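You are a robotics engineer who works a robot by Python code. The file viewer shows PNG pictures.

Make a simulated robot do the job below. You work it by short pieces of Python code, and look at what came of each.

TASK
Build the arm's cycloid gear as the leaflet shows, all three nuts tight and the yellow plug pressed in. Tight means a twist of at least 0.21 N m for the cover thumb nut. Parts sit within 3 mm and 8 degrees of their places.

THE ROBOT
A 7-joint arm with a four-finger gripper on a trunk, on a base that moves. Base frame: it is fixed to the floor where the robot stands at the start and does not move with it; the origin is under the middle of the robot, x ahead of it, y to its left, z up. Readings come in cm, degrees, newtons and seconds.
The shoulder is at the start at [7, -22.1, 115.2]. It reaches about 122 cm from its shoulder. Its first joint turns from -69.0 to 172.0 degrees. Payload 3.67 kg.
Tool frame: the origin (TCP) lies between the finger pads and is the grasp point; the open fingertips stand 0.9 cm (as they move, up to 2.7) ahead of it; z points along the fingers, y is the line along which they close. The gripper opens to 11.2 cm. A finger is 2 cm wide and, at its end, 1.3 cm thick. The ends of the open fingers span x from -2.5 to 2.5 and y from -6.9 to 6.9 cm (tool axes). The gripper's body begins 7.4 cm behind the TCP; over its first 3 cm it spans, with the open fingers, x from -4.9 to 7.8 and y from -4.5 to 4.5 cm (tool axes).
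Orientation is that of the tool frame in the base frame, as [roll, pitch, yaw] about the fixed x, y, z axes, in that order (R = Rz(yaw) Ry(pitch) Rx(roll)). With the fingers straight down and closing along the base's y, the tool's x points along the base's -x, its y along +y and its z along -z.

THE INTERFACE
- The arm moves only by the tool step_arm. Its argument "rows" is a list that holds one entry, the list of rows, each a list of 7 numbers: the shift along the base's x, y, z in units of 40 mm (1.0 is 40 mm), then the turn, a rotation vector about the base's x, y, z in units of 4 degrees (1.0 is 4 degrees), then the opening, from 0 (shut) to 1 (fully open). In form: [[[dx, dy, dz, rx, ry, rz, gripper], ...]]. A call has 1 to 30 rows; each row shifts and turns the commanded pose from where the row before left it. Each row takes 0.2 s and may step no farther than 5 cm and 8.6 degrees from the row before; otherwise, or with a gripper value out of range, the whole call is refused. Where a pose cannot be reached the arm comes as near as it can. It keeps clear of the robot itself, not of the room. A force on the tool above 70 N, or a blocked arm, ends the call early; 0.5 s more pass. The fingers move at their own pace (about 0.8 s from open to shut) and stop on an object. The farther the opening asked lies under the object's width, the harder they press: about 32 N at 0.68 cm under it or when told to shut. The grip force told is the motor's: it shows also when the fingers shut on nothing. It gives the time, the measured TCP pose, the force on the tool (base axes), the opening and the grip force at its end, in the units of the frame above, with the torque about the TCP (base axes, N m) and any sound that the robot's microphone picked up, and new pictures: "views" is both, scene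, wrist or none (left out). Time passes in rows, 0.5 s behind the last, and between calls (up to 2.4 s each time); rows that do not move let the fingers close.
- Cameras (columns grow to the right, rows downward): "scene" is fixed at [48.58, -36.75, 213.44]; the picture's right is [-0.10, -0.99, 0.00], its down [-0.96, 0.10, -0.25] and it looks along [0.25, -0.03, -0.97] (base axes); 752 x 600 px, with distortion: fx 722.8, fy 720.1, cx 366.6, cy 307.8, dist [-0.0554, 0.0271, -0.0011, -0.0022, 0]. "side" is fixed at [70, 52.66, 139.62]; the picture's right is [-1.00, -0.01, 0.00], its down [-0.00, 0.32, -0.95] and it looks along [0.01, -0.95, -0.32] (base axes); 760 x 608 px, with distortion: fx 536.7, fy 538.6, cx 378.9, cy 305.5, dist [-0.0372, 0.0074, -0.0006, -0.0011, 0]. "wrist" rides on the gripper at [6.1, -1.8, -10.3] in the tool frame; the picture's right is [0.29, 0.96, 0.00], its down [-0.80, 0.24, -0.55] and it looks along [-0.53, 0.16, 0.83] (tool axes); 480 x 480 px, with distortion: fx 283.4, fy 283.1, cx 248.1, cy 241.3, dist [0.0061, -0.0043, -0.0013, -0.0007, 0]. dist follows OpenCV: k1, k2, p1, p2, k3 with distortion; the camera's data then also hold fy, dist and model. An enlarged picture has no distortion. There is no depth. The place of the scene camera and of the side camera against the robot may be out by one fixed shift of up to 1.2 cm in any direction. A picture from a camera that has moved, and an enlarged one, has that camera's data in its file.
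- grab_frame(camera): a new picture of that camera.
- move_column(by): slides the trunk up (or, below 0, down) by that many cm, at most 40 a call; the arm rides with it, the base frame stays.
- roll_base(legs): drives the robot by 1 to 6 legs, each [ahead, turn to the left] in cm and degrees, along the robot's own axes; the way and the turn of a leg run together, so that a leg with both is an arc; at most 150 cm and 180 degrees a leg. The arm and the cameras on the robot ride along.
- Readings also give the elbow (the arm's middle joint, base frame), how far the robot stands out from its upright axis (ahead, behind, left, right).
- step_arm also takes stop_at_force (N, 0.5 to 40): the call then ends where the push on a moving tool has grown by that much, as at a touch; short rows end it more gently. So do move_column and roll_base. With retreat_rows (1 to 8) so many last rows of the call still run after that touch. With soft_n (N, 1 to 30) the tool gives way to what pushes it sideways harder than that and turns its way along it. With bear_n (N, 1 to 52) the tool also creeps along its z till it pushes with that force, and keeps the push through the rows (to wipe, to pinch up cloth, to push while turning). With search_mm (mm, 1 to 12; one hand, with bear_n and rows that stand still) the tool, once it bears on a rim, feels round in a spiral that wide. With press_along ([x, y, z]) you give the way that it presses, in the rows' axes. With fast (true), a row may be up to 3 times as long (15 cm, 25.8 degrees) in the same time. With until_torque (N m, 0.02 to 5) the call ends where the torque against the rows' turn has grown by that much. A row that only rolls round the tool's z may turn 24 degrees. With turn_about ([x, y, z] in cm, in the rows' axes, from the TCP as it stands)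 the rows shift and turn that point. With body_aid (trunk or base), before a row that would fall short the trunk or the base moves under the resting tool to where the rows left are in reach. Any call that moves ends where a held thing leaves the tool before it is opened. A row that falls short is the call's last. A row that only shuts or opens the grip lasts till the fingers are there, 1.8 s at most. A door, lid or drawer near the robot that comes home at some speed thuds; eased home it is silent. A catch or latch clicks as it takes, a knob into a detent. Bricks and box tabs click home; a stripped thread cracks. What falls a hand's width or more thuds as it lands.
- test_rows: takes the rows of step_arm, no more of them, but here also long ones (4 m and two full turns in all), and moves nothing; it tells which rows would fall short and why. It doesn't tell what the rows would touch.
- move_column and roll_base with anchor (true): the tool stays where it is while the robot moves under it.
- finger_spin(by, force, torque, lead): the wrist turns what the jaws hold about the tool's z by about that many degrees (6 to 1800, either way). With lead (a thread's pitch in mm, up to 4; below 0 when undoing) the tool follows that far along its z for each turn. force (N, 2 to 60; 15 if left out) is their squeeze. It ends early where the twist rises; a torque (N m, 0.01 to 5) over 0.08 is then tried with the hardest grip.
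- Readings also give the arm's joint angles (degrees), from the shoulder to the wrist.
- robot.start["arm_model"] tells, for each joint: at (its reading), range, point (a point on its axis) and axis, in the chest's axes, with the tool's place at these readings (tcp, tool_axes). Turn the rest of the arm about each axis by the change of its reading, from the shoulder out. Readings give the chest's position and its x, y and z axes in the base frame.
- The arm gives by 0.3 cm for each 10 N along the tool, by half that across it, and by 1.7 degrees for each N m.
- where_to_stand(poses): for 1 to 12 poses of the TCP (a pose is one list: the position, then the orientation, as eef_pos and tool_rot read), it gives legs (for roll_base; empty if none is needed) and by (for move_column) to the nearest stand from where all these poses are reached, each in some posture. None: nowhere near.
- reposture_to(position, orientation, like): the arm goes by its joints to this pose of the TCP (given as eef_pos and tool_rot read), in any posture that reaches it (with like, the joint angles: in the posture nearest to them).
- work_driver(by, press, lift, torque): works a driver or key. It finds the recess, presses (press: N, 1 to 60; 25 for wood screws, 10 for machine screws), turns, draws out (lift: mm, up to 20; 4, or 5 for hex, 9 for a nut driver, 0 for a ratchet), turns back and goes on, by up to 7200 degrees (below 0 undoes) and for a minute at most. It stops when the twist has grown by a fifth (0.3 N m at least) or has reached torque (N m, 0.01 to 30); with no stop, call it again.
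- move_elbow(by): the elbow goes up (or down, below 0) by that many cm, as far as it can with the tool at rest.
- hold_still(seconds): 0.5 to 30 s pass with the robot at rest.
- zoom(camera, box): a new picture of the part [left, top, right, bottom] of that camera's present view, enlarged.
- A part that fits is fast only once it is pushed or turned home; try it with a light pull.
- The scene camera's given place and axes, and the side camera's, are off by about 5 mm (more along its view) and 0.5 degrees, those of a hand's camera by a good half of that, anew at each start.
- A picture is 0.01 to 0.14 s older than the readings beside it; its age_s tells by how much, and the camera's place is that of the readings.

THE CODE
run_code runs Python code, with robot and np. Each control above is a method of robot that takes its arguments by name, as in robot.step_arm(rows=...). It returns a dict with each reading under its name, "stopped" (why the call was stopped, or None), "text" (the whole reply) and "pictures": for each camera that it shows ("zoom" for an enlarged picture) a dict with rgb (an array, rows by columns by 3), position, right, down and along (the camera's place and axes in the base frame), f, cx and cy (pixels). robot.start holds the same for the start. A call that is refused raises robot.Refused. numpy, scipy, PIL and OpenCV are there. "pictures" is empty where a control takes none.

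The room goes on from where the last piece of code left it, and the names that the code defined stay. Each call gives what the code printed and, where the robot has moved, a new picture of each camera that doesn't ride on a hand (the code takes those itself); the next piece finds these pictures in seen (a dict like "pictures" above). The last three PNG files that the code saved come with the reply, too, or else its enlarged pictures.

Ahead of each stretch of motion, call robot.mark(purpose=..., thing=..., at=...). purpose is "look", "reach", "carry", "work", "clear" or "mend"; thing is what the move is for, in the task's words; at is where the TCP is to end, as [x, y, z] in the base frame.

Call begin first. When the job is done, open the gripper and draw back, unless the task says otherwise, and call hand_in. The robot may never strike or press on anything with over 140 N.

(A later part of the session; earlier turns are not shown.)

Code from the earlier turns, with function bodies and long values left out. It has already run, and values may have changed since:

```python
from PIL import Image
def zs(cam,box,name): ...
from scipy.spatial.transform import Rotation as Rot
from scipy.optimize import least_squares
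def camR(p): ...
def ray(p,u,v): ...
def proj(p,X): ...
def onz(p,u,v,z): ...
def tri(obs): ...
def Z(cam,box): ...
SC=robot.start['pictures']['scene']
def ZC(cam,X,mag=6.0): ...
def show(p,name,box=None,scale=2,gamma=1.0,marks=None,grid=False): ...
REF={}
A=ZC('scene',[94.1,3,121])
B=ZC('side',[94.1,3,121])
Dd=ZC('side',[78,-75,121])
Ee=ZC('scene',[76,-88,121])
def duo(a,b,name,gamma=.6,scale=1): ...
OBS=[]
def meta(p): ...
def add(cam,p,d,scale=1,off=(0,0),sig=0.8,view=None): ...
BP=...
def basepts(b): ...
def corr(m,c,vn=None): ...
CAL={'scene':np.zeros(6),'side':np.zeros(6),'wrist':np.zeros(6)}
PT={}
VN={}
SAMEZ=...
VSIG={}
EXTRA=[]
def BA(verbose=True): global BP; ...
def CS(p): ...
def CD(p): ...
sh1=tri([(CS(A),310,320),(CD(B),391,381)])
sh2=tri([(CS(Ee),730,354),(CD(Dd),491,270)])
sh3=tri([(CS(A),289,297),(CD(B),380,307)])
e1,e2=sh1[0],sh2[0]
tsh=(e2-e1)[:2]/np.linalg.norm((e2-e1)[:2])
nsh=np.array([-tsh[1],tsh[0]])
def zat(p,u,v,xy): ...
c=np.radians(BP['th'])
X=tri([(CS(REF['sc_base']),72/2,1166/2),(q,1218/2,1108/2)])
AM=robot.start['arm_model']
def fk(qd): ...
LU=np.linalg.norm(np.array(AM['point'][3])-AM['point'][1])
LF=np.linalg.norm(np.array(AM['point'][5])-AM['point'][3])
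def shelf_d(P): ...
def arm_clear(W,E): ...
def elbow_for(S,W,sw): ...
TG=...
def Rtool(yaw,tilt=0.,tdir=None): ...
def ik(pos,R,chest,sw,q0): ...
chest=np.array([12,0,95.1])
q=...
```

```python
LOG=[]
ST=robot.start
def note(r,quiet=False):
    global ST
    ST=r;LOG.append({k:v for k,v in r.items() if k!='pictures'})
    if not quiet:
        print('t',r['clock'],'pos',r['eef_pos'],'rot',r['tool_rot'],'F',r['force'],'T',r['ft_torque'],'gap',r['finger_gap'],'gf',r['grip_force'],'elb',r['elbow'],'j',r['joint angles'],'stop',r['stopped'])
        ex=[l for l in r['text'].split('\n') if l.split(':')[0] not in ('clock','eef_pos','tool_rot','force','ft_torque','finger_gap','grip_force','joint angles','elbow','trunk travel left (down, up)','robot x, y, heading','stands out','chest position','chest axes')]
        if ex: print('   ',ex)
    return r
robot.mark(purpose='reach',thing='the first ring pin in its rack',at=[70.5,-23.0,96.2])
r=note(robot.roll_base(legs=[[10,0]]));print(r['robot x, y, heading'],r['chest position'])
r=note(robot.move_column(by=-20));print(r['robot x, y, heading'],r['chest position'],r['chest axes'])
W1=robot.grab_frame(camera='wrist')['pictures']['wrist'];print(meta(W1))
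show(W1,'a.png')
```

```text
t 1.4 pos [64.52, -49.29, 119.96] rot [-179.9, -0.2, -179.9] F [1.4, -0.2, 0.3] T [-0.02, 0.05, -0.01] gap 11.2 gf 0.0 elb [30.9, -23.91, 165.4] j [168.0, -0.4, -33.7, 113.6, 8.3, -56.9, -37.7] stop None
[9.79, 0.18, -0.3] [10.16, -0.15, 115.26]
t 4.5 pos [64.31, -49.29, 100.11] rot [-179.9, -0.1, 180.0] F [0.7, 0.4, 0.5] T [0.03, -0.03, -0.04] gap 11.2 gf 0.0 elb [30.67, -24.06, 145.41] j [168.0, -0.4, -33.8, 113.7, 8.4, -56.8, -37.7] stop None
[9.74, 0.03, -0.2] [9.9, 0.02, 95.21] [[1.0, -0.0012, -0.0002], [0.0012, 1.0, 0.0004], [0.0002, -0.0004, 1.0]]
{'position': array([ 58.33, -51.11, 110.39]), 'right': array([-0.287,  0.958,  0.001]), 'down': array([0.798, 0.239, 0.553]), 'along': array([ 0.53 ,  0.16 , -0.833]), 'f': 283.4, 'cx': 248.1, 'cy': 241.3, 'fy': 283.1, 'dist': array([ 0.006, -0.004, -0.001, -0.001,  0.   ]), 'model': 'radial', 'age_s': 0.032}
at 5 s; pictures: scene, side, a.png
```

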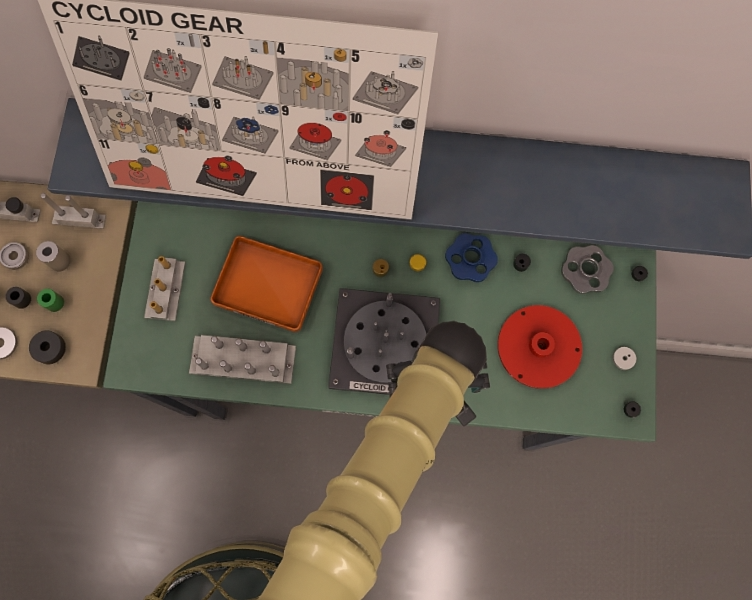

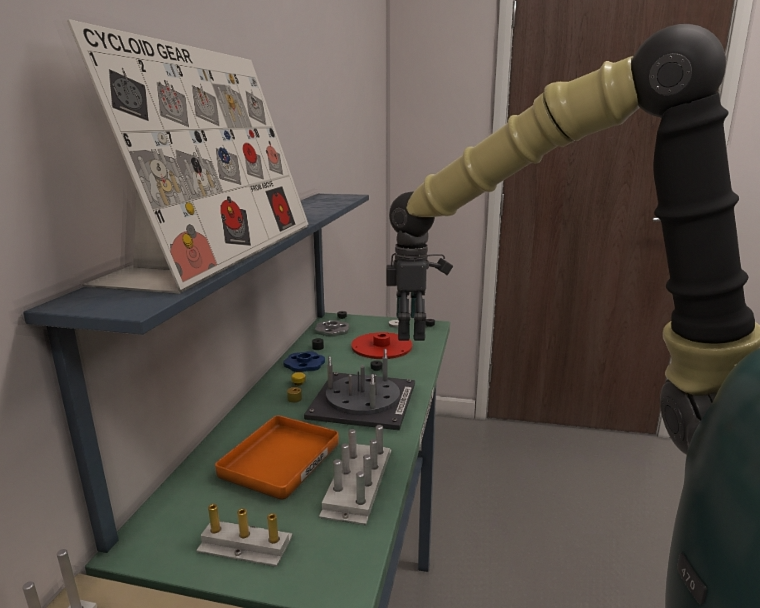

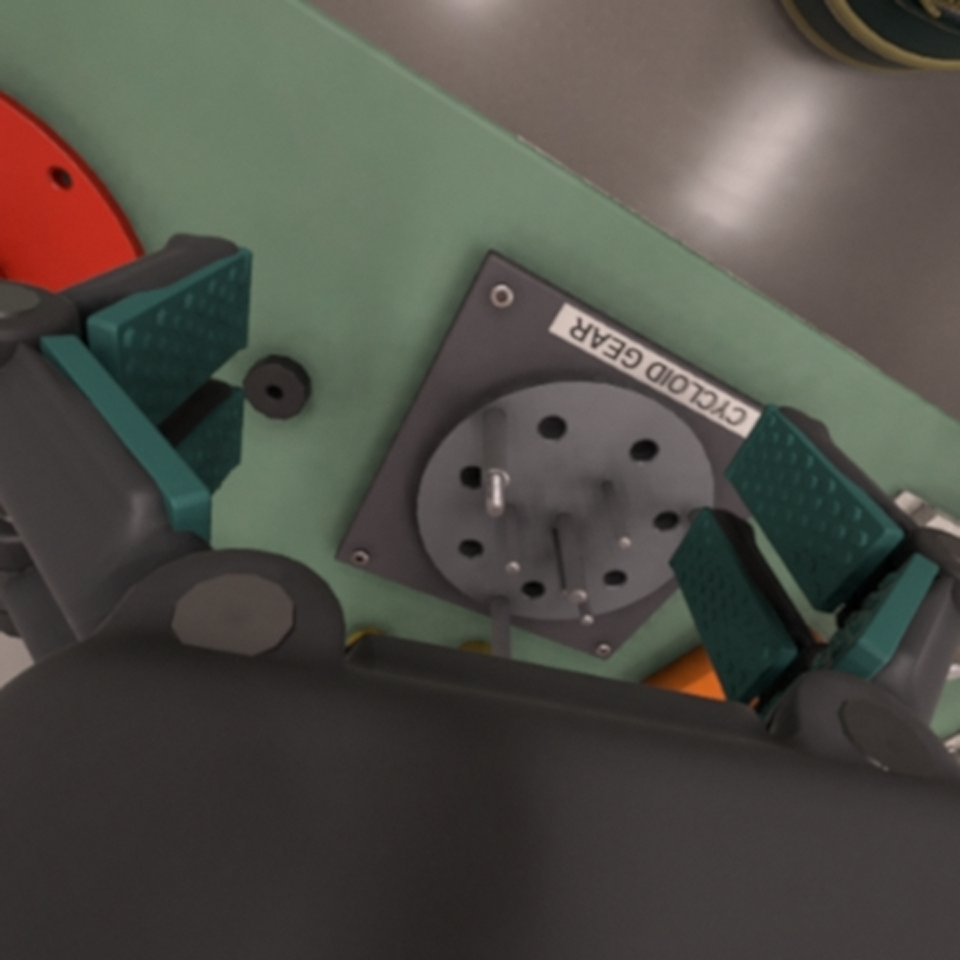

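```python
from scipy.ndimage import map_coordinates,gaussian_filter,gaussian_filter1d
def WZ(X,mag=4,base=None):
    if base is None: base=robot.grab_frame(camera='wrist')['pictures']['wrist']
    u,v=proj(corr(base,CAL['wrist']),X)[0];w=480/mag/2
    u=np.clip(u,w,480-w);v=np.clip(v,w,480-w)
    return Z('wrist',[float(u-w),float(v-w),float(u+w),float(v+w)])
def CW(p,vn=None): return corr(p,CAL['wrist'],vn)
def circ(c,r,n=72,a0=0,a1=360):
    a=np.radians(np.linspace(a0,a1,n,endpoint=False));return np.array(c)+r*np.stack([np.cos(a),np.sin(a),0*a],1)
def fitc(q,c,r,pol=0,d=0.15,free=False,a0=0,a1=360,tol=0.025,n=90,it=2,ch=None):
    """fit a level circle at height c[2]; pol=+1 brighter outside, -1 darker outside, 0 colour edge"""
    im=q['rgb'].astype(np.float32);H,W=im.shape[:2];c=np.array(c,float)
    im=np.sqrt(im+4) if ch is None else (im@np.array(ch))[...,None]
    a=np.radians(np.linspace(a0,a1,n,endpoint=False));U=np.stack([np.cos(a),np.sin(a),0*a],1)
    for k in range(it):
        dd=d if k==0 else min(d,0.07)
        rs=np.arange(max(0.02,r-dd-.04),r+dd+.04,0.005)
        P=c+U[:,None,:]*rs[None,:,None];uv=proj(q,P.reshape(-1,3))
        v=np.stack([map_coordinates(gaussian_filter(im[...,j],0.7),[uv[:,1],uv[:,0]],order=1,mode='nearest').reshape(n,-1) for j in range(im.shape[2])],-1)
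        ok=((uv[:,0]>1)&(uv[:,0]<W-2)&(uv[:,1]>1)&(uv[:,1]<H-2)).reshape(n,-1).all(1)
        g=gaussian_filter1d(v,2.5,axis=1,order=1)
        g=np.linalg.norm(g,axis=2) if pol==0 else pol*g.mean(2)
        g[:,:6]=0;g[:,-6:]=0
        j=g.argmax(1);s=g.max(1);ok&=(s>0.2*np.percentile(s,80))&(j>6)&(j<len(rs)-7)
        E=(c+U*rs[j][:,None])[ok,:2]
        if len(E)<12: return None
        best=None;rng=np.random.default_rng(0)
        f=lambda x:np.linalg.norm(E-x[:2],axis=1)-(x[2] if free else r)
        gx=np.arange(-dd,dd+.001,0.015);G=np.stack(np.meshgrid(gx,gx),-1).reshape(-1,2)+c[:2]
        for rr in (np.arange(r-.08,r+.081,.02) if free and k==0 else [r]):
            sc=np.exp(-((np.linalg.norm(E[None]-G[:,None],axis=2)-rr)/tol)**2).sum(1)
            if best is None or sc.max()>best[0]: best=(sc.max(),np.r_[G[sc.argmax()],rr])
        x=least_squares(f,best[1],loss='cauchy',f_scale=tol/2).x
        c[:2]=x[:2];r=x[2] if free else r
        inl=np.abs(f(x))<tol
    return dict(c=c.copy(),r=r,frac=inl.sum()/n,rms=float(np.sqrt((f(x)[inl]**2).mean())) if inl.any() else 9,E=np.c_[E[inl],np.full(inl.sum(),c[2])])
def addfit(cam,p,q,name,f,X,view=None,sig=0.6):
    Y=np.r_[f['c'][:2],X[2]];u,v=proj(q,Y)[0]
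    key=(id(p),view)
    if key not in METAS: METAS[key]=(meta(p),p)
    OBS.append((cam,view,METAS[key][0],name,u,v,sig))
METAS={}
Wz=WZ([73,-43,88],2.4,W1);q=CW(Wz);mk=[]
for i in range(1,8):
    f=fitc(q,PT['h%d'%i]-[0,0,.07],0.63,pol=1,d=0.3,free=True)
    if f: print(i,f['c']-PT['h%d'%i],round(f['r'],3),round(f['frac'],2),round(f['rms'],3));mk.append(proj(q,f['E']))
show(Wz,'a.png',scale=2.2,gamma=.7,marks=np.vstack(mk+[proj(q,[PT[k] for k in ('sR','shaft','o1','o2','o3','bNR','bFR','bFL','key')])]))
for nm,qq in (('scene',CS(REF['sc_base'])),):
  for i in range(1,8):
    f=fitc(qq,PT['h%d'%i]-[0,0,.07],0.63,pol=1,d=0.1,free=True);print(nm,i,f['c']-PT['h%d'%i],round(f['r'],3),round(f['frac'],2))
```

```text
1 [-0.068  0.03  -0.07 ] 0.593 0.94 0.011
2 [-0.084  0.015 -0.07 ] 0.597 0.86 0.013
3 [-0.069  0.006 -0.07 ] 0.603 0.98 0.008
4 [-0.049  0.017 -0.07 ] 0.609 1.0 0.006
5 [-0.044  0.022 -0.07 ] 0.616 0.96 0.006
6 [-0.032  0.017 -0.07 ] 0.607 0.74 0.009
7 [-0.046  0.03  -0.07 ] 0.603 0.96 0.009
scene 1 [ 0.007  0.002 -0.07 ] 0.621 1.0
scene 2 [ 0.009  0.    -0.07 ] 0.621 1.0
scene 3 [ 0.006  0.003 -0.07 ] 0.621 0.99
scene 4 [ 0.004  0.005 -0.07 ] 0.62 1.0
scene 5 [ 0.001  0.007 -0.07 ] 0.621 1.0
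scene 6 [ 0.001  0.005 -0.07 ] 0.622 1.0
scene 7 [ 0.002  0.003 -0.07 ] 0.622 1.0
at 5 s; pictures: a.png
```

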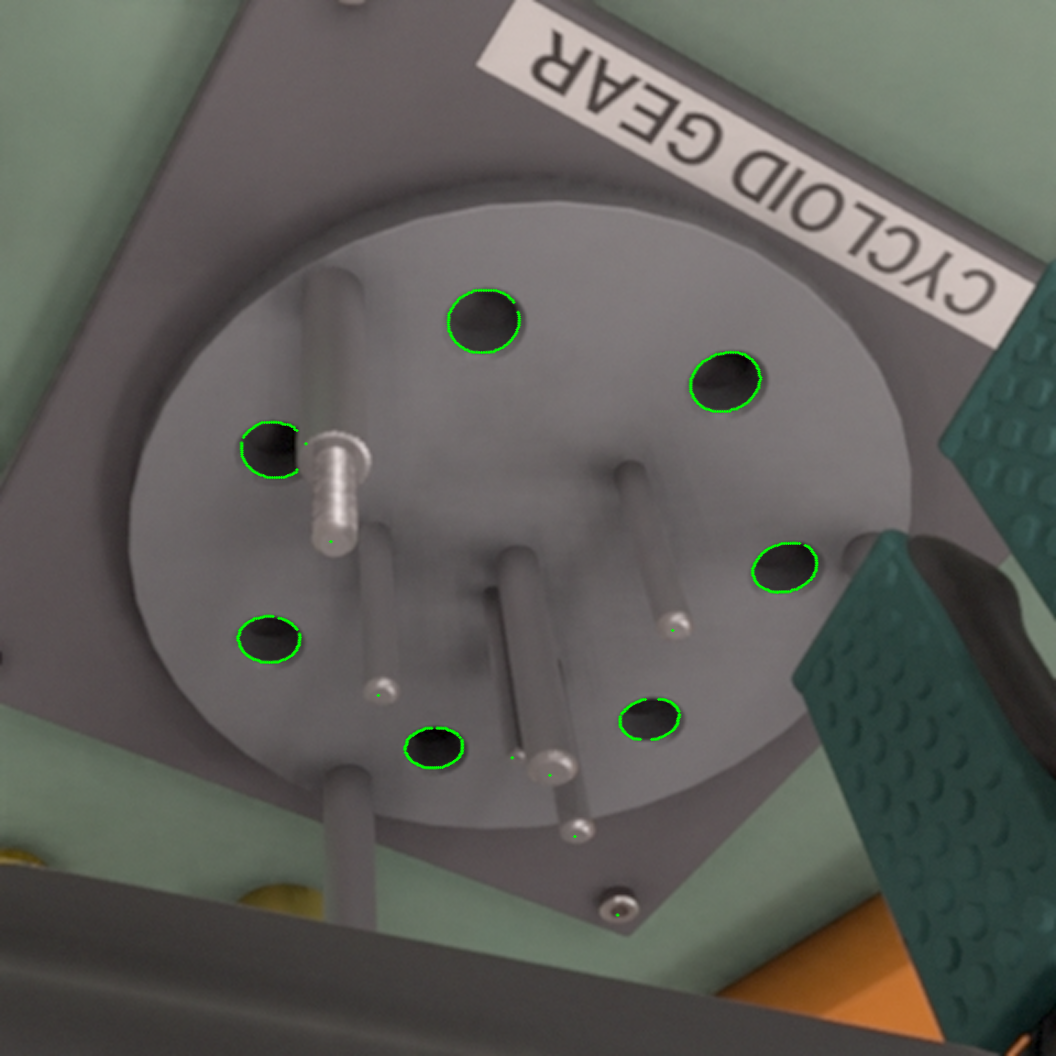

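```python
for i in range(1,8):
    f=fitc(q,PT['h%d'%i]-[0,0,.07],0.61,pol=1,d=0.3,free=True);addfit('wrist',Wz,q,'h%d'%i,f,PT['h%d'%i]-[0,0,0],view='w1',sig=1.0)
add('wrist',Wz,dict(sR=(334,540),shaft=(552,769),o1=(577,831),o2=(381,692),o3=(675,626),bFL=(619,909),key=(516,755)),2.2,view='w1',sig=.8)
VSIG.update(w0=(.08,.08),w1=(.08,.08));BA()
def obstacles(placed=(),sleeves=()):
    o=[(PT[k][:2],0.5,k) for k in ('sF','sL','sR')]+[(PT[k][:2],0.55 if k in sleeves else 0.3,k) for k in ('o1','o2','o3')]+[(PT['shaft'][:2],0.4,'shaft'),(PT['key'][:2],0.2,'key')]
    return o+[(PT[k][:2],0.62,k) for k in placed]
def foot_clear(c,yaw,y0,y1,obs,xo=0.):
    a=np.radians(yaw);ex=np.array([np.cos(a),np.sin(a)]);ey=np.array([np.sin(a),-np.cos(a)]);t=np.array(c[:2])-xo*ex;best=(9,None)
    for p,r,k in obs:
        x=abs((p-t)@ex);y=abs((p-t)@ey)
        d=np.hypot(max(0.35-x,x-2.5,0),max(y0-y,y-y1,0))-r
        if d<best[0]: best=(d,k)
    return best
allh=['h%d'%i for i in range(1,8)]
for h in allh:
    ob=obstacles([k for k in allh if k!=h])
    print(h,' '.join('%d:%.2f'%(y,foot_clear(PT[h],y,.43,2.0,ob)[0]) for y in range(90,270,10) if foot_clear(PT[h],y,.43,2.0,ob)[0]>0))
for h in allh:
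    ob=obstacles([])
    print('first',h,' '.join('%d:%.2f'%(y,foot_clear(PT[h],y,.43,2.0,ob)[0]) for y in range(90,270,10) if foot_clear(PT[h],y,.43,2.0,ob)[0]>0))
for h in ('h1','h3'):
  for xo in (1.45,1.7,1.9):
    ob=obstacles([])
    print('off',xo,h,' '.join('%d:%.2f'%(y,foot_clear(PT[h],y,.6,2.15,ob,xo)[0]) for y in range(0,360,5) if foot_clear(PT[h],y,.6,2.15,ob,xo)[0]>0))
```

```text
cost 38.89644635906674 314
{'cx': 74.068, 'cy': -42.81, 'z0': 87.627, 'th': -11.845, 'Rh': 5.215, 'ph': 0.044, 'Ro': 2.811, 'po': 45.099, 'Rs': 6.716, 'zs': 94.683, 'zsh': 93.233, 'zo': 92.075, 'zk': 92.058, 'Rk': 0.903, 'Rb': 8.022, 'zb': 87.036}
{'scene': array([-0.423,  0.275,  0.217, -0.267,  0.266,  0.352]), 'side': array([ 0.306,  0.818, -0.413, -0.22 , -0.09 ,  0.22 ]), 'wrist': array([-0.064,  0.039, -0.079, -0.216,  0.137,  0.004])}
{'w0': array([-0.002,  0.01 , -0.01 , -0.014,  0.014,  0.039]), 'w1': array([ 0.007, -0.019,  0.018,  0.026, -0.026, -0.034])}
[('side', None, 'grey', array([0.5, 1.9]))]
h1 
h2 130:0.00 140:0.22 150:0.36 160:0.46 170:0.40 180:0.30 190:0.11 250:0.09
h3 
h4 160:0.04 240:0.09 250:0.18 260:0.05
h5 170:0.08 180:0.18 190:0.15 200:0.05
h6 130:0.05 150:0.01 160:0.24 170:0.18 240:0.06
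h7 90:0.75 100:0.61 110:0.26 130:0.16 140:0.40 150:0.55 160:0.67 170:0.53 180:0.37 190:0.11 210:0.33 220:0.66 230:0.71 240:0.79 250:0.60 260:0.49
first h1 
first h2 130:0.00 140:0.22 150:0.36 160:0.46 170:0.40 180:0.30 190:0.11 250:0.09
first h3 
first h4 160:0.04 240:0.09 250:0.18 260:0.05
first h5 170:0.08 180:0.18 190:0.15 200:0.05
first h6 130:0.05 150:0.01 160:0.24 170:0.18 240:0.06
first h7 90:0.75 100:0.61 110:0.26 130:0.16 140:0.40 150:0.55 160:0.67 170:0.53 180:0.37 190:0.11 210:0.33 220:0.66 230:0.90 240:0.91 250:0.60 260:0.49
off 1.45 h1 130:0.01 135:0.02 275:0.04 280:0.12 330:0.06
off 1.7 h1 130:0.01 135:0.02 265:0.05 270:0.17 275:0.29 280:0.14 330:0.06
off 1.9 h1 130:0.06 135:0.07 260:0.12 265:0.25 270:0.37 275:0.29 280:0.23 330:0.06
off 1.45 h3 110:0.03 115:0.14 120:0.24 125:0.24 130:0.14 135:0.04 300:0.08 305:0.08
off 1.7 h3 110:0.03 115:0.21 120:0.35 125:0.27 130:0.10 135:0.20 140:0.20 145:0.14 150:0.09 155:0.02 300:0.07 305:0.07
off 1.9 h3 115:0.01 120:0.15 125:0.07 135:0.15 140:0.36 145:0.27 150:0.18 155:0.05 165:0.02 300:0.03 305:0.03
at 5 s; pictures: none, as the robot has not moved
```

```python
from scipy.interpolate import PchipInterpolator
CMD=dict(p=np.array([64.36,-49.28,100.06]),R=Rtool(180.03),g=11.2)
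def Rmeas(r=None): return Rot.from_euler('xyz',(r or ST)['tool_rot'],degrees=True).as_matrix()
def yawof(R): return np.degrees(np.arctan2(R[1,0],R[0,0]))%360
def plan(wps,v=3.6,w=7.5,acc=1.3,vend=None,start=None):
    """wps: list of (pos, R or None, gap or None). smooth path; returns poses per row"""
    s0=start or CMD
    P=[s0['p']];Rs=[s0['R']];G=[s0['g']]
    for wp in wps:
        wp=list(wp)+[None]*(3-len(wp))
        P.append(np.array(wp[0],float));Rs.append(Rs[-1] if wp[1] is None else wp[1]);G.append(G[-1] if wp[2] is None else wp[2])
    P=np.array(P);rv=[Rot.from_matrix(Rs[i+1]@Rs[i].T).as_rotvec() for i in range(len(P)-1)]
    seg=[max(np.linalg.norm(P[i+1]-P[i]),np.degrees(np.linalg.norm(rv[i]))*v/w,1e-3) for i in range(len(rv))]
    s=np.r_[0,np.cumsum(seg)];f=PchipInterpolator(s,P) if len(P)>2 else (lambda t:P[0]+(P[1]-P[0])*t/s[-1])
    L=s[-1]
    for n in range(1,200):
        k=np.arange(n);st=np.minimum(np.minimum(v,acc*(k+1)),(acc if vend is None else vend)+acc*(n-1-k)*(1 if vend is None else .6))
        if st.sum()>=L-1e-9: break
    t=np.cumsum(st)*L/st.sum();out=[]
    for tt in t:
        tt=min(tt,L);i=min(np.searchsorted(s,tt,side='left')-1,len(rv)-1);i=max(i,0);a=(tt-s[i])/seg[i]
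        out.append((np.array(f(tt)),Rot.from_rotvec(rv[i]*a).as_matrix()@Rs[i],G[i+1]))
    return out
def torows(poses,start=None):
    s0=start or CMD;p,R=s0['p'],s0['R'];rows=[]
    for P,Q,g in poses:
        rows.append([float(x) for x in np.r_[(P-p)/4,np.degrees(Rot.from_matrix(Q@R.T).as_rotvec())/4,np.clip(g/11.2,0,1)]]);p,R=P,Q
    return rows
def ballclear(poses): return min(shelf_d(P-22.15*Q[:,2])[0] for P,Q,g in poses)-4.65
def run(poses,quiet=False,minclear=0.3,**kw):
    c=ballclear(poses);assert c>minclear,('shelf',c)
    r=None
    for i in range(0,len(poses),30):
        ch=poses[i:i+30];rows=torows(ch)
        r=robot.step_arm(rows=[rows],**kw);note(r,quiet and not r['stopped'])
        if r['stopped'] or any(k in kw for k in ('bear_n','soft_n')):
            CMD.update(p=np.array(r['eef_pos'],float),g=ch[-1][2])
            Rm=Rmeas(r)
            if np.degrees(Rot.from_matrix(Rm@ch[-1][1].T).magnitude())>0.6: CMD['R']=Rm
            else: CMD['R']=ch[-1][1]
            if r['stopped']: break
        else:
            CMD.update(p=ch[-1][0].copy(),R=ch[-1][1],g=ch[-1][2])
            if not quiet: print('    meas-cmd',np.array(r['eef_pos'])-CMD['p'],np.degrees(Rot.from_matrix(Rmeas(r)@CMD['R'].T).as_rotvec()))
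    return r
def go(wps,v=3.6,w=7.5,acc=1.3,vend=None,hold=0,**kw):
    ps=plan(wps,v,w,acc,vend);ps+=[ps[-1]]*hold
    return run(ps,**kw)
def grip(g,n=1,**kw): return run([(CMD['p'],CMD['R'],g)]*n,**kw)
tgt=PT['p7']+[0,0,4.0]
ps=plan([((66,-36,100.5),Rtool(172),2.4),(tgt+[0,-.8,2.2],Rtool(160)),(tgt,)])
print(len(ps),robot.test_rows(rows=[torows(ps)])['text'][:200])
r=run(ps)
W2=robot.grab_frame(camera='wrist')['pictures']['wrist'];print(meta(W2)['position'])
Sd=ZC('side',tgt+[0,0,-1]);show(Sd,'a.png',scale=1.5,gamma=.6,marks=proj(CD(Sd),[CMD['p'],PT['p7']]));show(W2,'b.png',marks=proj(CW(W2),[PT['p%d'%i] for i in range(1,8)]))
```

```text
10 every row is in reach
t 7.1 pos [70.65, -22.82, 95.9] rot [180.0, 0.2, 160.0] F [-0.2, 0.4, 0.4] T [0.02, 0.01, 0.0] gap 2.38 gf 0.1 elb [31.52, -11.96, 144.33] j [167.3, -12.2, -9.3, 117.4, 17.3, -52.9, 2.7] stop None
    ["joints allow a turn about the tool's z of: [10.0, -240.0]"]
    meas-cmd [0.111 0.122 0.033] [-0.068 -0.188 -0.   ]
[ 64.28 -22.49 106.27]
at 7 s; pictures: scene, side, a.png, b.png
```

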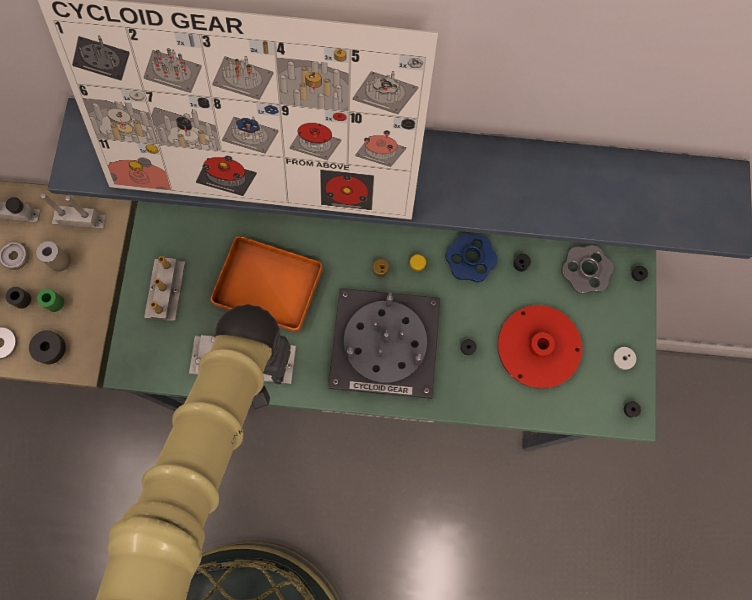

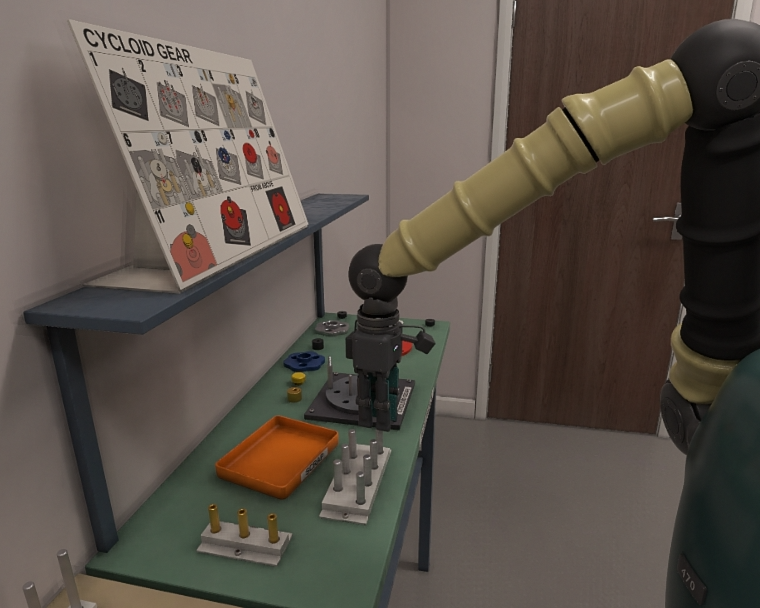

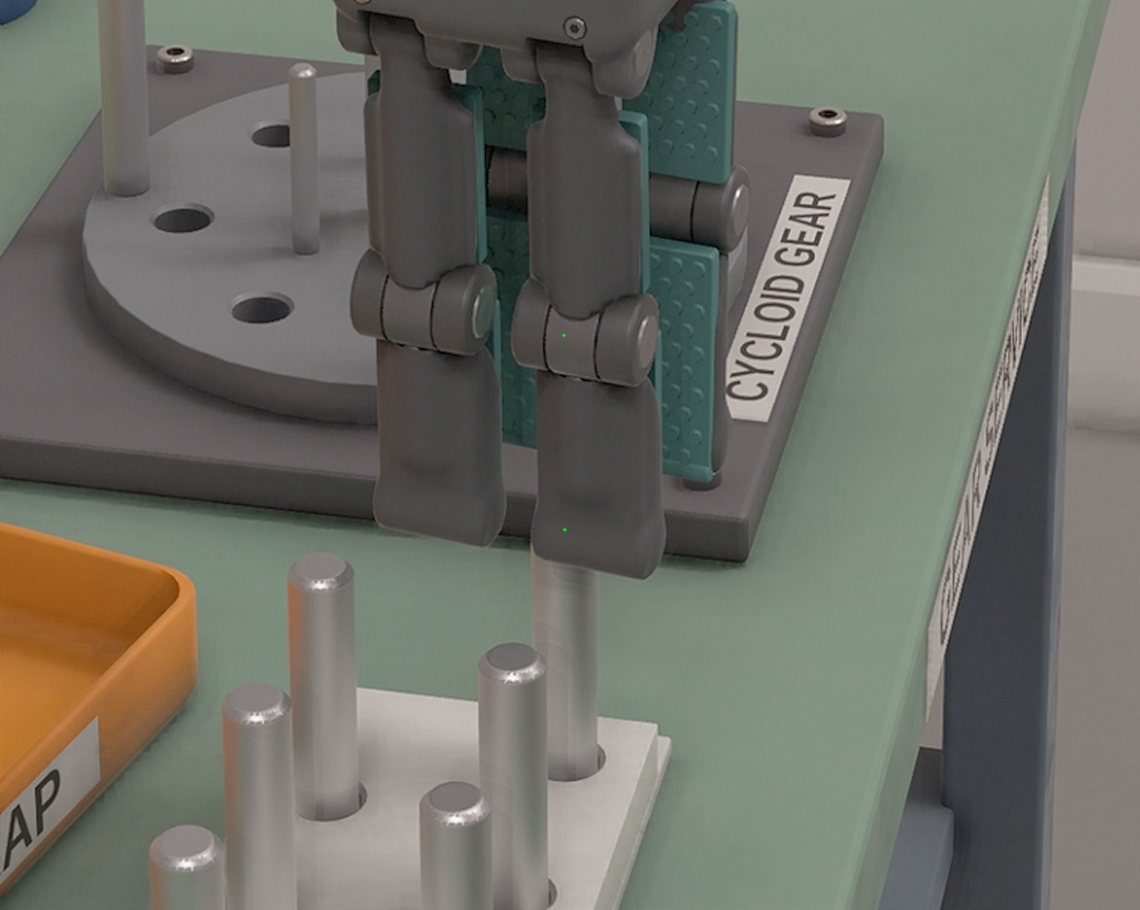

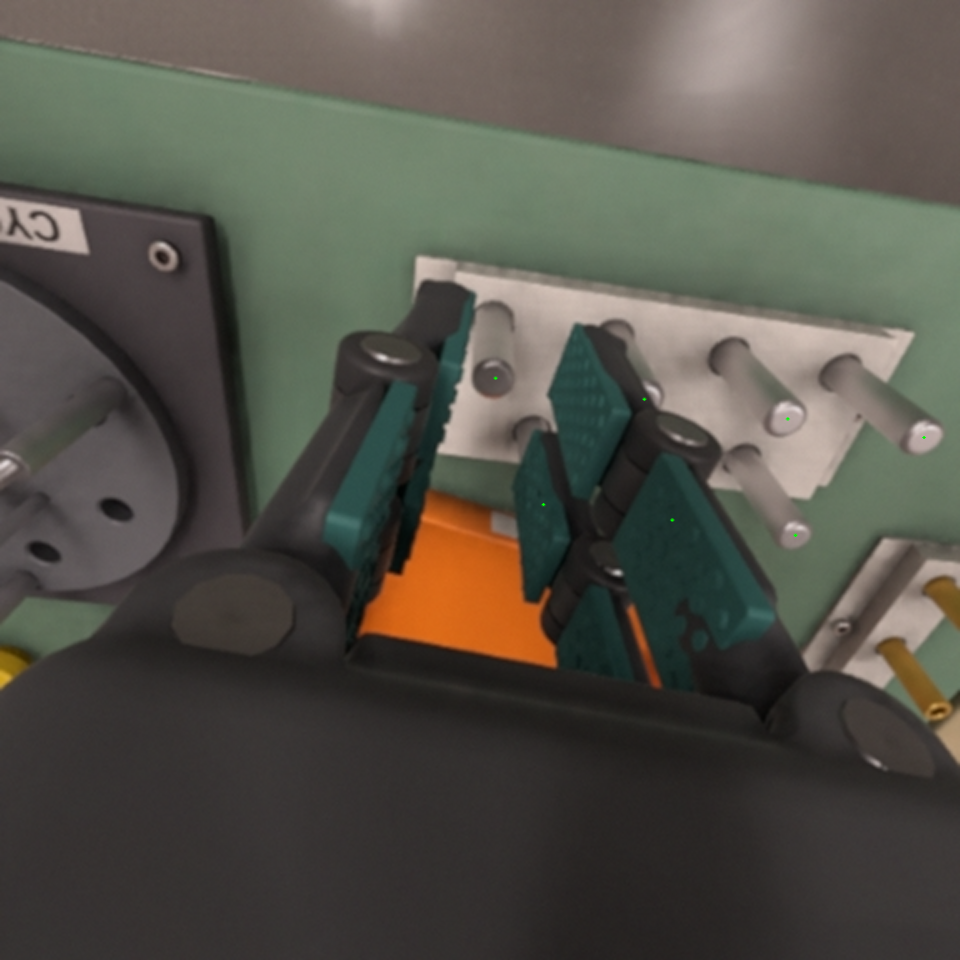

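```python
Wa=WZ(PT['p7']+[0,0,1],3,W2);Wb=WZ(PT['p5']+[1.5,1,0],3,W2)
def toolpts(P,R,L): return np.array(P)+np.atleast_2d(L)@R.T
def fingerlines(g,tip,xi=.42,xo=2.42,th=1.3):
    L=[]
    for sx in (1,-1):
        for sy in (1,-1):
            c=np.array([[xi,g/2,tip],[xo,g/2,tip],[xo,g/2+th,tip],[xi,g/2+th,tip],[xi,g/2,tip]])*[sx,sy,1]
            for a,b in zip(c[:-1],c[1:]): L+=list(np.linspace(a,b,8))
            for a in c[:2]: L+=list(np.linspace(a,a-[0,0,3],8))
    return np.array(L)
Pm=np.array(ST['eef_pos']);Rm=Rmeas()
FL=toolpts(Pm,Rm,fingerlines(2.38,2.65))
show(Sd,'a.png',box=[220,220,520,420],scale=3.5,gamma=.6,marks=proj(CD(Sd),FL))
show(Wa,'b.png',scale=2.2,gamma=.6,marks=proj(CW(Wa),FL))
show(Wb,'c.png',scale=1.5,gamma=.8)
print(Rm.T@(W2['position']-Pm),camR(W2)@Rm)
```

```text
[  6.062  -1.869 -10.391] [[ 0.287  0.958  0.   ]
 [-0.798  0.239 -0.553]
 [-0.53   0.159  0.833]]
at 7 s; pictures: a.png, b.png, c.png
```

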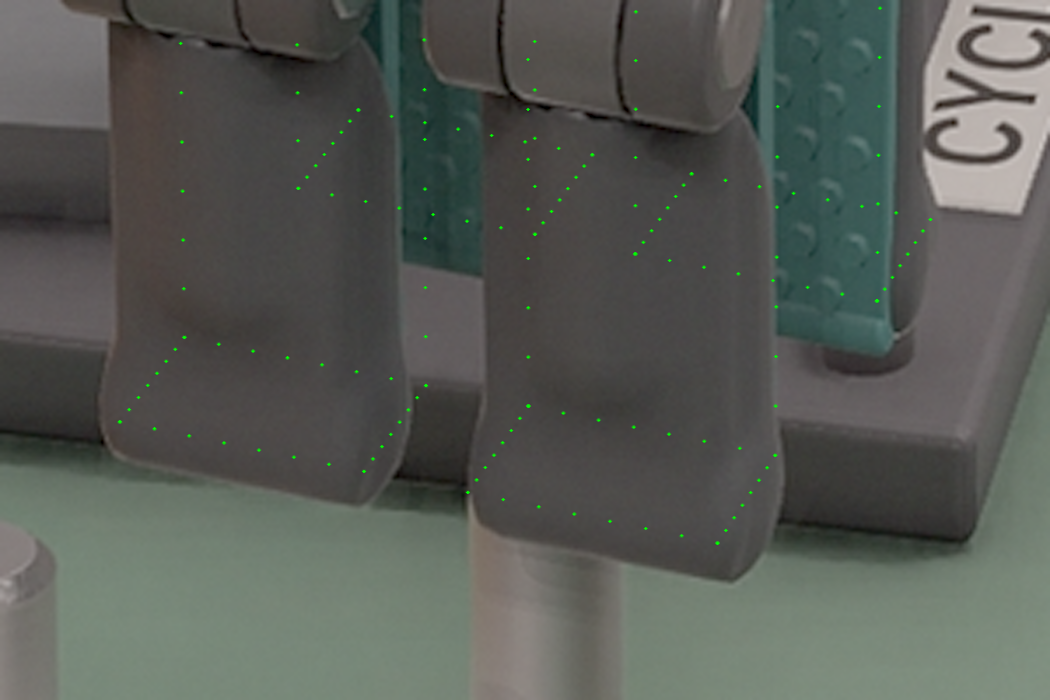

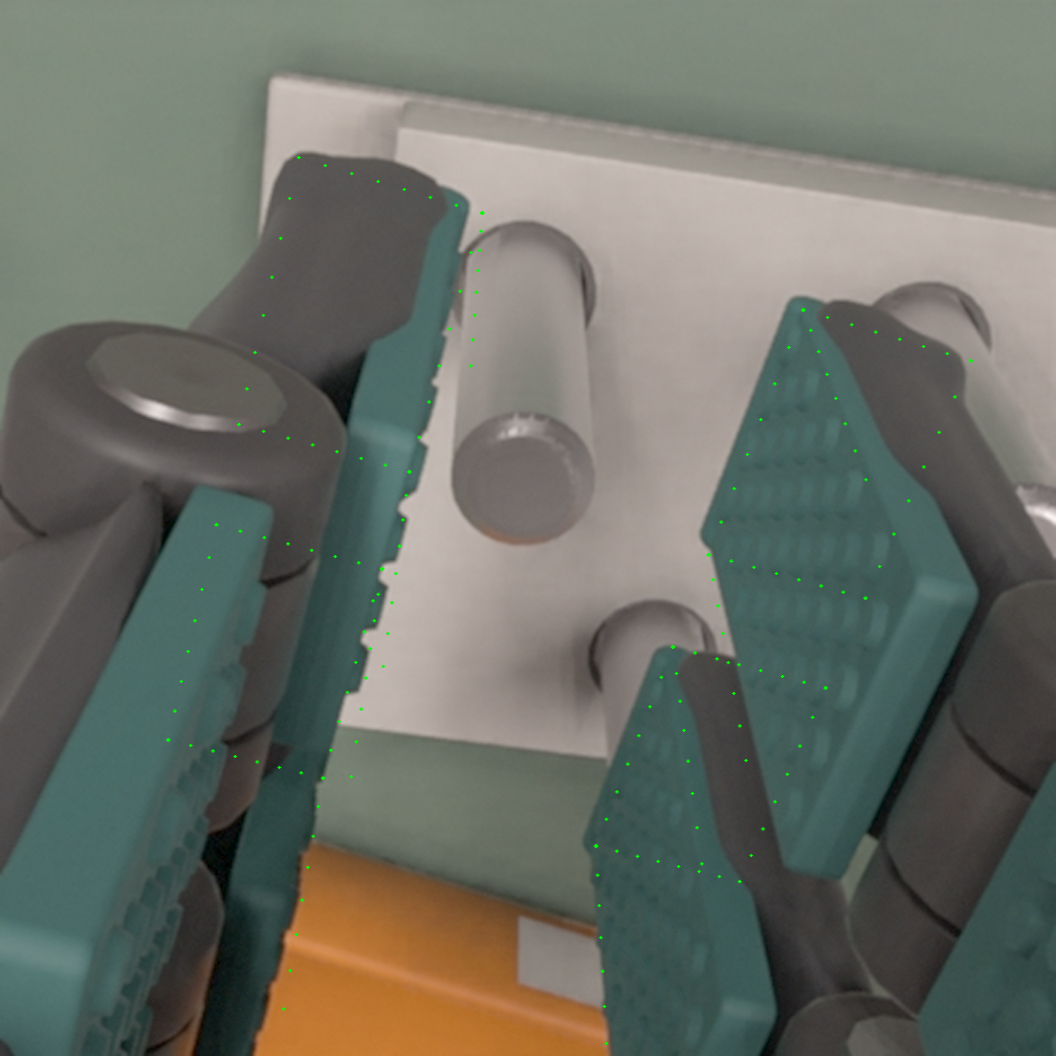

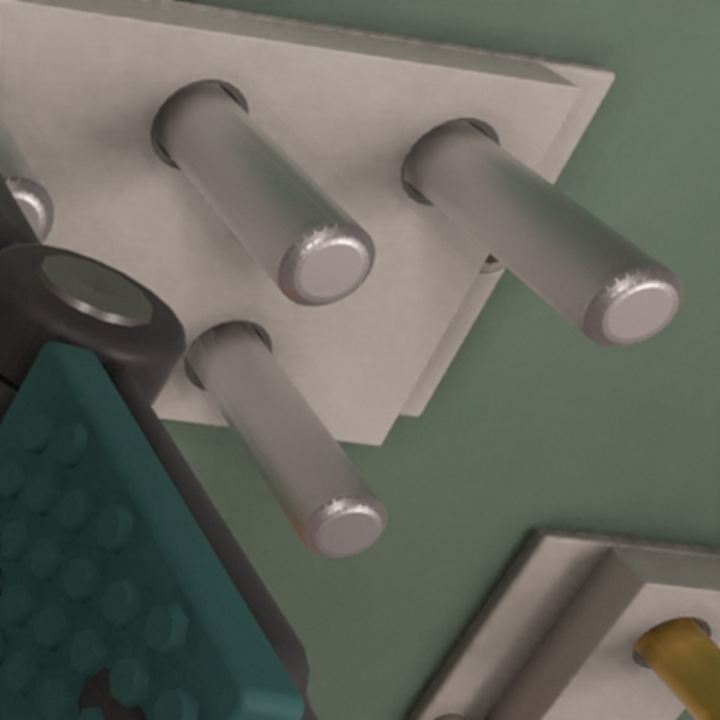

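```python
HE0=np.array([6.0,-1.8,-10.32]);RHE=camR(W2)@Rm
U_,_,V_=np.linalg.svd(np.array([[0.2873,0.9578,0],[-0.7978,0.2393,-0.5533],[-0.53,0.159,0.833]]));RHE=U_@V_
def toolpose(w,vn=None):
    R=camR(w).T@RHE;pos=np.array(w['position'],float)
    if vn is not None: pos=pos+vn[:3];R=Rot.from_rotvec(np.radians(vn[3:])).as_matrix()@R
    return pos-R@HE0,R
add('wrist',Wa,dict(p7=(522,487)),2.2,view='w2',sig=1.2)
add('wrist',Wb,dict(p5=(328,268),p4=(638,311),p1=(346,529)),1.5,view='w2',sig=1.2)
W2c=ZC('wrist',PT['bNL'],4);W2d=ZC('wrist',PT['s3']+[2,0,0],4)
VSIG['w2']=(.08,.08)
PT['T_cap']=np.array([2.6,2.1,-1.]);PT['T_pad']=np.array([2.45,.4,2.675])
# tool features: (camera meta, camname, view, wrist meta, function of pts, u, v, sigma)
TOBS=[]
def addT(cam,p,view,w,fn,u,v,scale=1,off=(0,0),sig=1.5): TOBS.append((cam,meta(p),view,meta(w),fn,(u+.5)/scale-.5+off[0],(v+.5)/scale-.5+off[1],sig))
cap=lambda sy:(lambda pt:pt['T_cap']*[1,sy,1])
pad=lambda sx,i,sy,g:(lambda pt:np.array([sx*pt['T_pad'][i],sy*(g/2+.03),pt['T_pad'][2]]))
addT('wrist',Wa,'w2',W2,cap(-1),186,383,2.2);addT('wrist',Wb,'w2',W2,cap(1),97,290,1.5)
addT('side',Sd,'w2',W2,cap(-1),739,203,1.5,sig=1);addT('side',Sd,'w2',W2,cap(1),646,334,1.5,sig=1)
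for (sx,i,sy,u,v) in ((1,0,1,791,295),(1,1,1,700,538),(-1,1,1,657,646),(-1,0,1,582,844),(1,0,-1,470,200)): addT('wrist',Wa,'w2',W2,pad(sx,i,sy,2.38),u,v,2.2,sig=2.5)
addT('side',Sd,'w2',W2,pad(1,0,-1,2.38),890,357,3.5,(220,220),sig=1.2)
def tres(b,cal,pt,vn):
    r=[]
    for cam,m,view,w,fn,u,v,sig in TOBS:
        P,R=toolpose(w,vn.get(view));qq=corr(m,cal[cam],vn.get(view) if cam=='wrist' else None)
        r+=list((proj(qq,P+R@fn(pt))[0]-[u,v])/sig)
    r.append((pt['T_pad'][2]-2.675)/.04)
    return np.array(r)
EXTRA[:]=[tres]
import inspect
_oldBA=BA
def BA(verbose=True):
    global BP
    bk=list(BP);bn=set(basepts(BP))
    free=sorted(({o[3] for o in OBS}|{k for k in PT if k.startswith('T_')})-bn);views=sorted({o[1] for o in OBS if o[1]}|{t[2] for t in TOBS})
    for k in free:
        if k not in PT:
            ob=[(o[2],o[4],o[5]) for o in OBS if o[3]==k]
            PT[k]=tri(ob)[0] if len(ob)>1 else onz(*ob[0],87)
    x0=np.concatenate([[BP[k] for k in bk]]+[CAL[c] for c in CAL]+[PT[k] for k in free]+[VN.get(v,np.zeros(6)) for v in views])
    groups={}
    for i,o in enumerate(OBS): groups.setdefault(id(o[2]),[]).append(o)
    def unpack(x):
        b=dict(zip(bk,x));i=len(bk);cal={}
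        for c in CAL: cal[c]=x[i:i+6];i+=6
        pt={}
        for k in free: pt[k]=x[i:i+3];i+=3
        vn={}
        for v in views: vn[v]=x[i:i+6];i+=6
        pt.update(basepts(b));return b,cal,pt,vn
    def res(x,rep=False):
        b,cal,pt,vn=unpack(x);r=[];out=[]
        for g in groups.values():
            cam,view,m=g[0][:3];q=corr(m,cal[cam],vn.get(view))
            e=proj(q,[pt[o[3]] for o in g])-np.array([o[4:6] for o in g])
            r.append((e/np.array([o[6] for o in g])[:,None]).ravel())
            if rep: out+=[(cam,view,o[3],ee/o[6]) for o,ee in zip(g,e)]
        for c in ('scene','side'): r.append(cal[c]/np.array([.8,.8,1,.5,.5,.5]))
        r.append(cal['wrist']/np.array([.2,.2,.3,.3,.3,.3]))
        for v in views: s=VSIG.get(v,(.07,.08));r.append(vn[v]/np.array([s[0]]*3+[s[1]]*3))
        for g in SAMEZ:
            z=np.array([pt[k][2] for k in g if k in pt]);r.append((z-z.mean())/.015)
        for f in EXTRA: r.append(np.atleast_1d(f(b,cal,pt,vn)))
        return out if rep else np.concatenate(r)
    s=least_squares(res,x0,loss='soft_l1',f_scale=2,x_scale='jac',max_nfev=25)
    b,cal,pt,vn=unpack(s.x);BP=b;CAL.update(cal);PT.update(pt);VN.update(vn)
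    if verbose:
        print('cost',round(s.cost,1),len(s.fun));print({k:round(float(v),3) for k,v in b.items()});print(cal)
        for k,v in vn.items(): print(' ',k,v)
        print([(o[0],o[1],o[2],o[3].round(1)) for o in res(s.x,True) if np.linalg.norm(o[3])>2.5]);print('tool res',tres(b,cal,pt,vn).round(1))
BA();print(PT['T_cap'],PT['T_pad'],PT['p7'],toolpose(W2,VN['w2'])[0],CMD['p'])
Image.fromarray(np.hstack([show(W2c,None,scale=1.5,gamma=.7,marks=proj(CW(W2c,VN['w2']),PT['bNL'])),show(W2d,None,scale=1.5,gamma=.7,marks=proj(CW(W2d,VN['w2']),[PT['s3'],PT['s2']]))])).save('a.png')
```

```text
cost 45.2 349
{'cx': 73.859, 'cy': -42.829, 'z0': 88.121, 'th': -11.899, 'Rh': 5.209, 'ph': 0.042, 'Ro': 2.807, 'po': 45.095, 'Rs': 6.708, 'zs': 95.169, 'zsh': 93.719, 'zo': 92.564, 'zk': 92.546, 'Rk': 0.902, 'Rb': 8.013, 'zb': 87.531}
{'scene': array([-0.407,  0.34 , -0.175, -0.273,  0.281,  0.401]), 'side': array([ 0.433,  0.374, -0.427, -0.216, -0.044,  0.244]), 'wrist': array([-0.017,  0.115, -0.547, -0.209,  0.104,  0.085])}
  w0 [ 0.007  0.028  0.001 -0.014 -0.002  0.065]
  w1 [ 0.012 -0.002  0.045  0.033 -0.035 -0.02 ]
  w2 [-0.012 -0.035 -0.043  0.     0.024 -0.036]
[]
tool res [ 0.1  0.1 -0.1  0.8  0.8  0.3  0.4  0.3  0.3 -0.7 -0.2 -0.1  0.1 -0.   0.  -0.   0.1 -1.1 -1.7 -0.7  0.2]
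[ 2.676  2.514 -2.341] [2.553 0.506 2.683] [ 70.36  -22.981  92.36 ] [ 70.55  -22.906  95.925] [ 70.539 -22.942  95.867]
at 7 s; pictures: a.png
```

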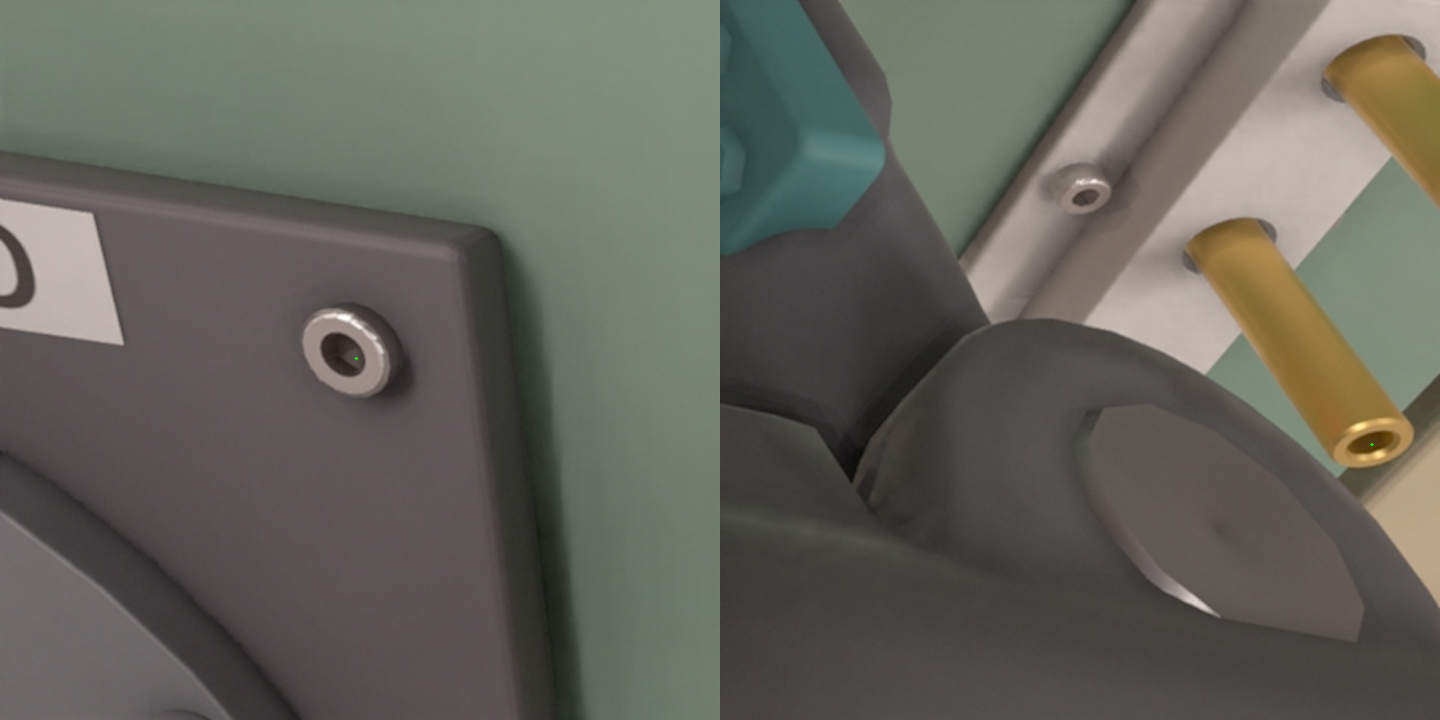

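```python
add('wrist',W2c,dict(bNL=(343,354)),1.5,view='w2',sig=1.5);add('wrist',W2d,dict(s2=(654,442)),1.5,view='w2',sig=1.5)
BA(False);print({k:round(float(v),3) for k,v in BP.items()},PT['p7'],VN['w2'])
def shelf_update():
    global e1,e2,nsh,ZSH
    e1=tri([(CS(A),310,320),(CD(B),391,381)])[0];e2=tri([(CS(Ee),730,354),(CD(Dd),491,270)])[0]
    t=(e2-e1)[:2]/np.linalg.norm((e2-e1)[:2]);nsh=np.array([-t[1],t[0]]);ZSH=min(e1[2],e2[2]);print('shelf',e1,e2)
shelf_update()
def shelf_d(P):
    P=np.atleast_2d(P);s=(P[:,:2]-e1[:2])@nsh;z=P[:,2]
    dz=np.maximum(np.maximum(ZSH-z,z-ZSH-1.5),0);d=np.hypot(np.maximum(-s,0),dz)
    a=np.array([0.5,ZSH+1.9]);b=np.array([8.5,149.5]);Q=np.stack([s,z],1);t=np.clip((Q-a)@(b-a)/((b-a)@(b-a)),0,1)
    return np.minimum(d,np.linalg.norm(Q-a-t[:,None]*(b-a),axis=1))
robot.mark(purpose='reach',thing='the first ring pin',at=list(map(float,PT['p7']+[0,0,1.0])))
go([(PT['p7']+[0,0,1.0],)],v=1.5,acc=.8)
grip(0.4,3)
def wristpic(X,mag=3): 
    w=robot.grab_frame(camera='wrist')['pictures']['wrist'];return w,WZ(X,mag,w)
W3,Wa=wristpic(CMD['p']+[0,0,-3]);Sd=ZC('side',CMD['p']+[0,0,-2])
FL=toolpts(*toolpose(W3),fingerlines(ST['finger_gap'],2.5,.5,2.53))
Image.fromarray(np.hstack([show(Wa,None,scale=1.5,gamma=.7),show(Sd,None,box=[190,120,570,480],scale=2,gamma=.6,marks=proj(CD(Sd),FL))])).save('a.png')
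print(toolpose(W3)[0]-CMD['p'])
```

```text
{'cx': 73.873, 'cy': -42.809, 'z0': 88.096, 'th': -11.866, 'Rh': 5.201, 'ph': 0.031, 'Ro': 2.803, 'po': 45.083, 'Rs': 6.699, 'zs': 95.13, 'zsh': 93.683, 'zo': 92.53, 'zk': 92.513, 'Rk': 0.901, 'Rb': 8.001, 'zb': 87.509} [ 70.375 -22.972  92.33 ] [-0.008 -0.027 -0.069  0.041 -0.002 -0.04 ]
shelf [ 93.863   3.246 119.065] [ 73.671 -93.123 118.96 ]
t 8.2 pos [70.39, -23.06, 93.36] rot [180.0, 0.3, 160.0] F [-0.9, -0.1, 0.2] T [-0.03, 0.02, -0.02] gap 2.38 gf 0.1 elb [32.92, -12.32, 143.74] j [165.9, -11.7, -9.0, 119.0, 17.7, -49.7, 2.3] stop None
    ["joints allow a turn about the tool's z of: [10.0, -240.0]"]
    meas-cmd [ 0.015 -0.088  0.03 ] [-0.103 -0.282 -0.   ]
t 9.1 pos [70.28, -23.1, 93.27] rot [179.9, 0.2, 160.0] F [0.3, 0.6, 0.8] T [0.04, -0.01, 0.03] gap 0.53 gf 8.3 elb [32.99, -12.12, 143.82] j [165.9, -11.7, -9.0, 119.1, 17.8, -49.7, 2.3] stop None
    ['mean force: [0.31, 0.15, 0.12]', "joints allow a turn about the tool's z of: [10.0, -240.0]"]
    meas-cmd [-0.095 -0.128 -0.06 ] [ 0.026 -0.222  0.   ]
[-0.179  0.145  0.162]
at 9 s; pictures: scene, side, a.png
```

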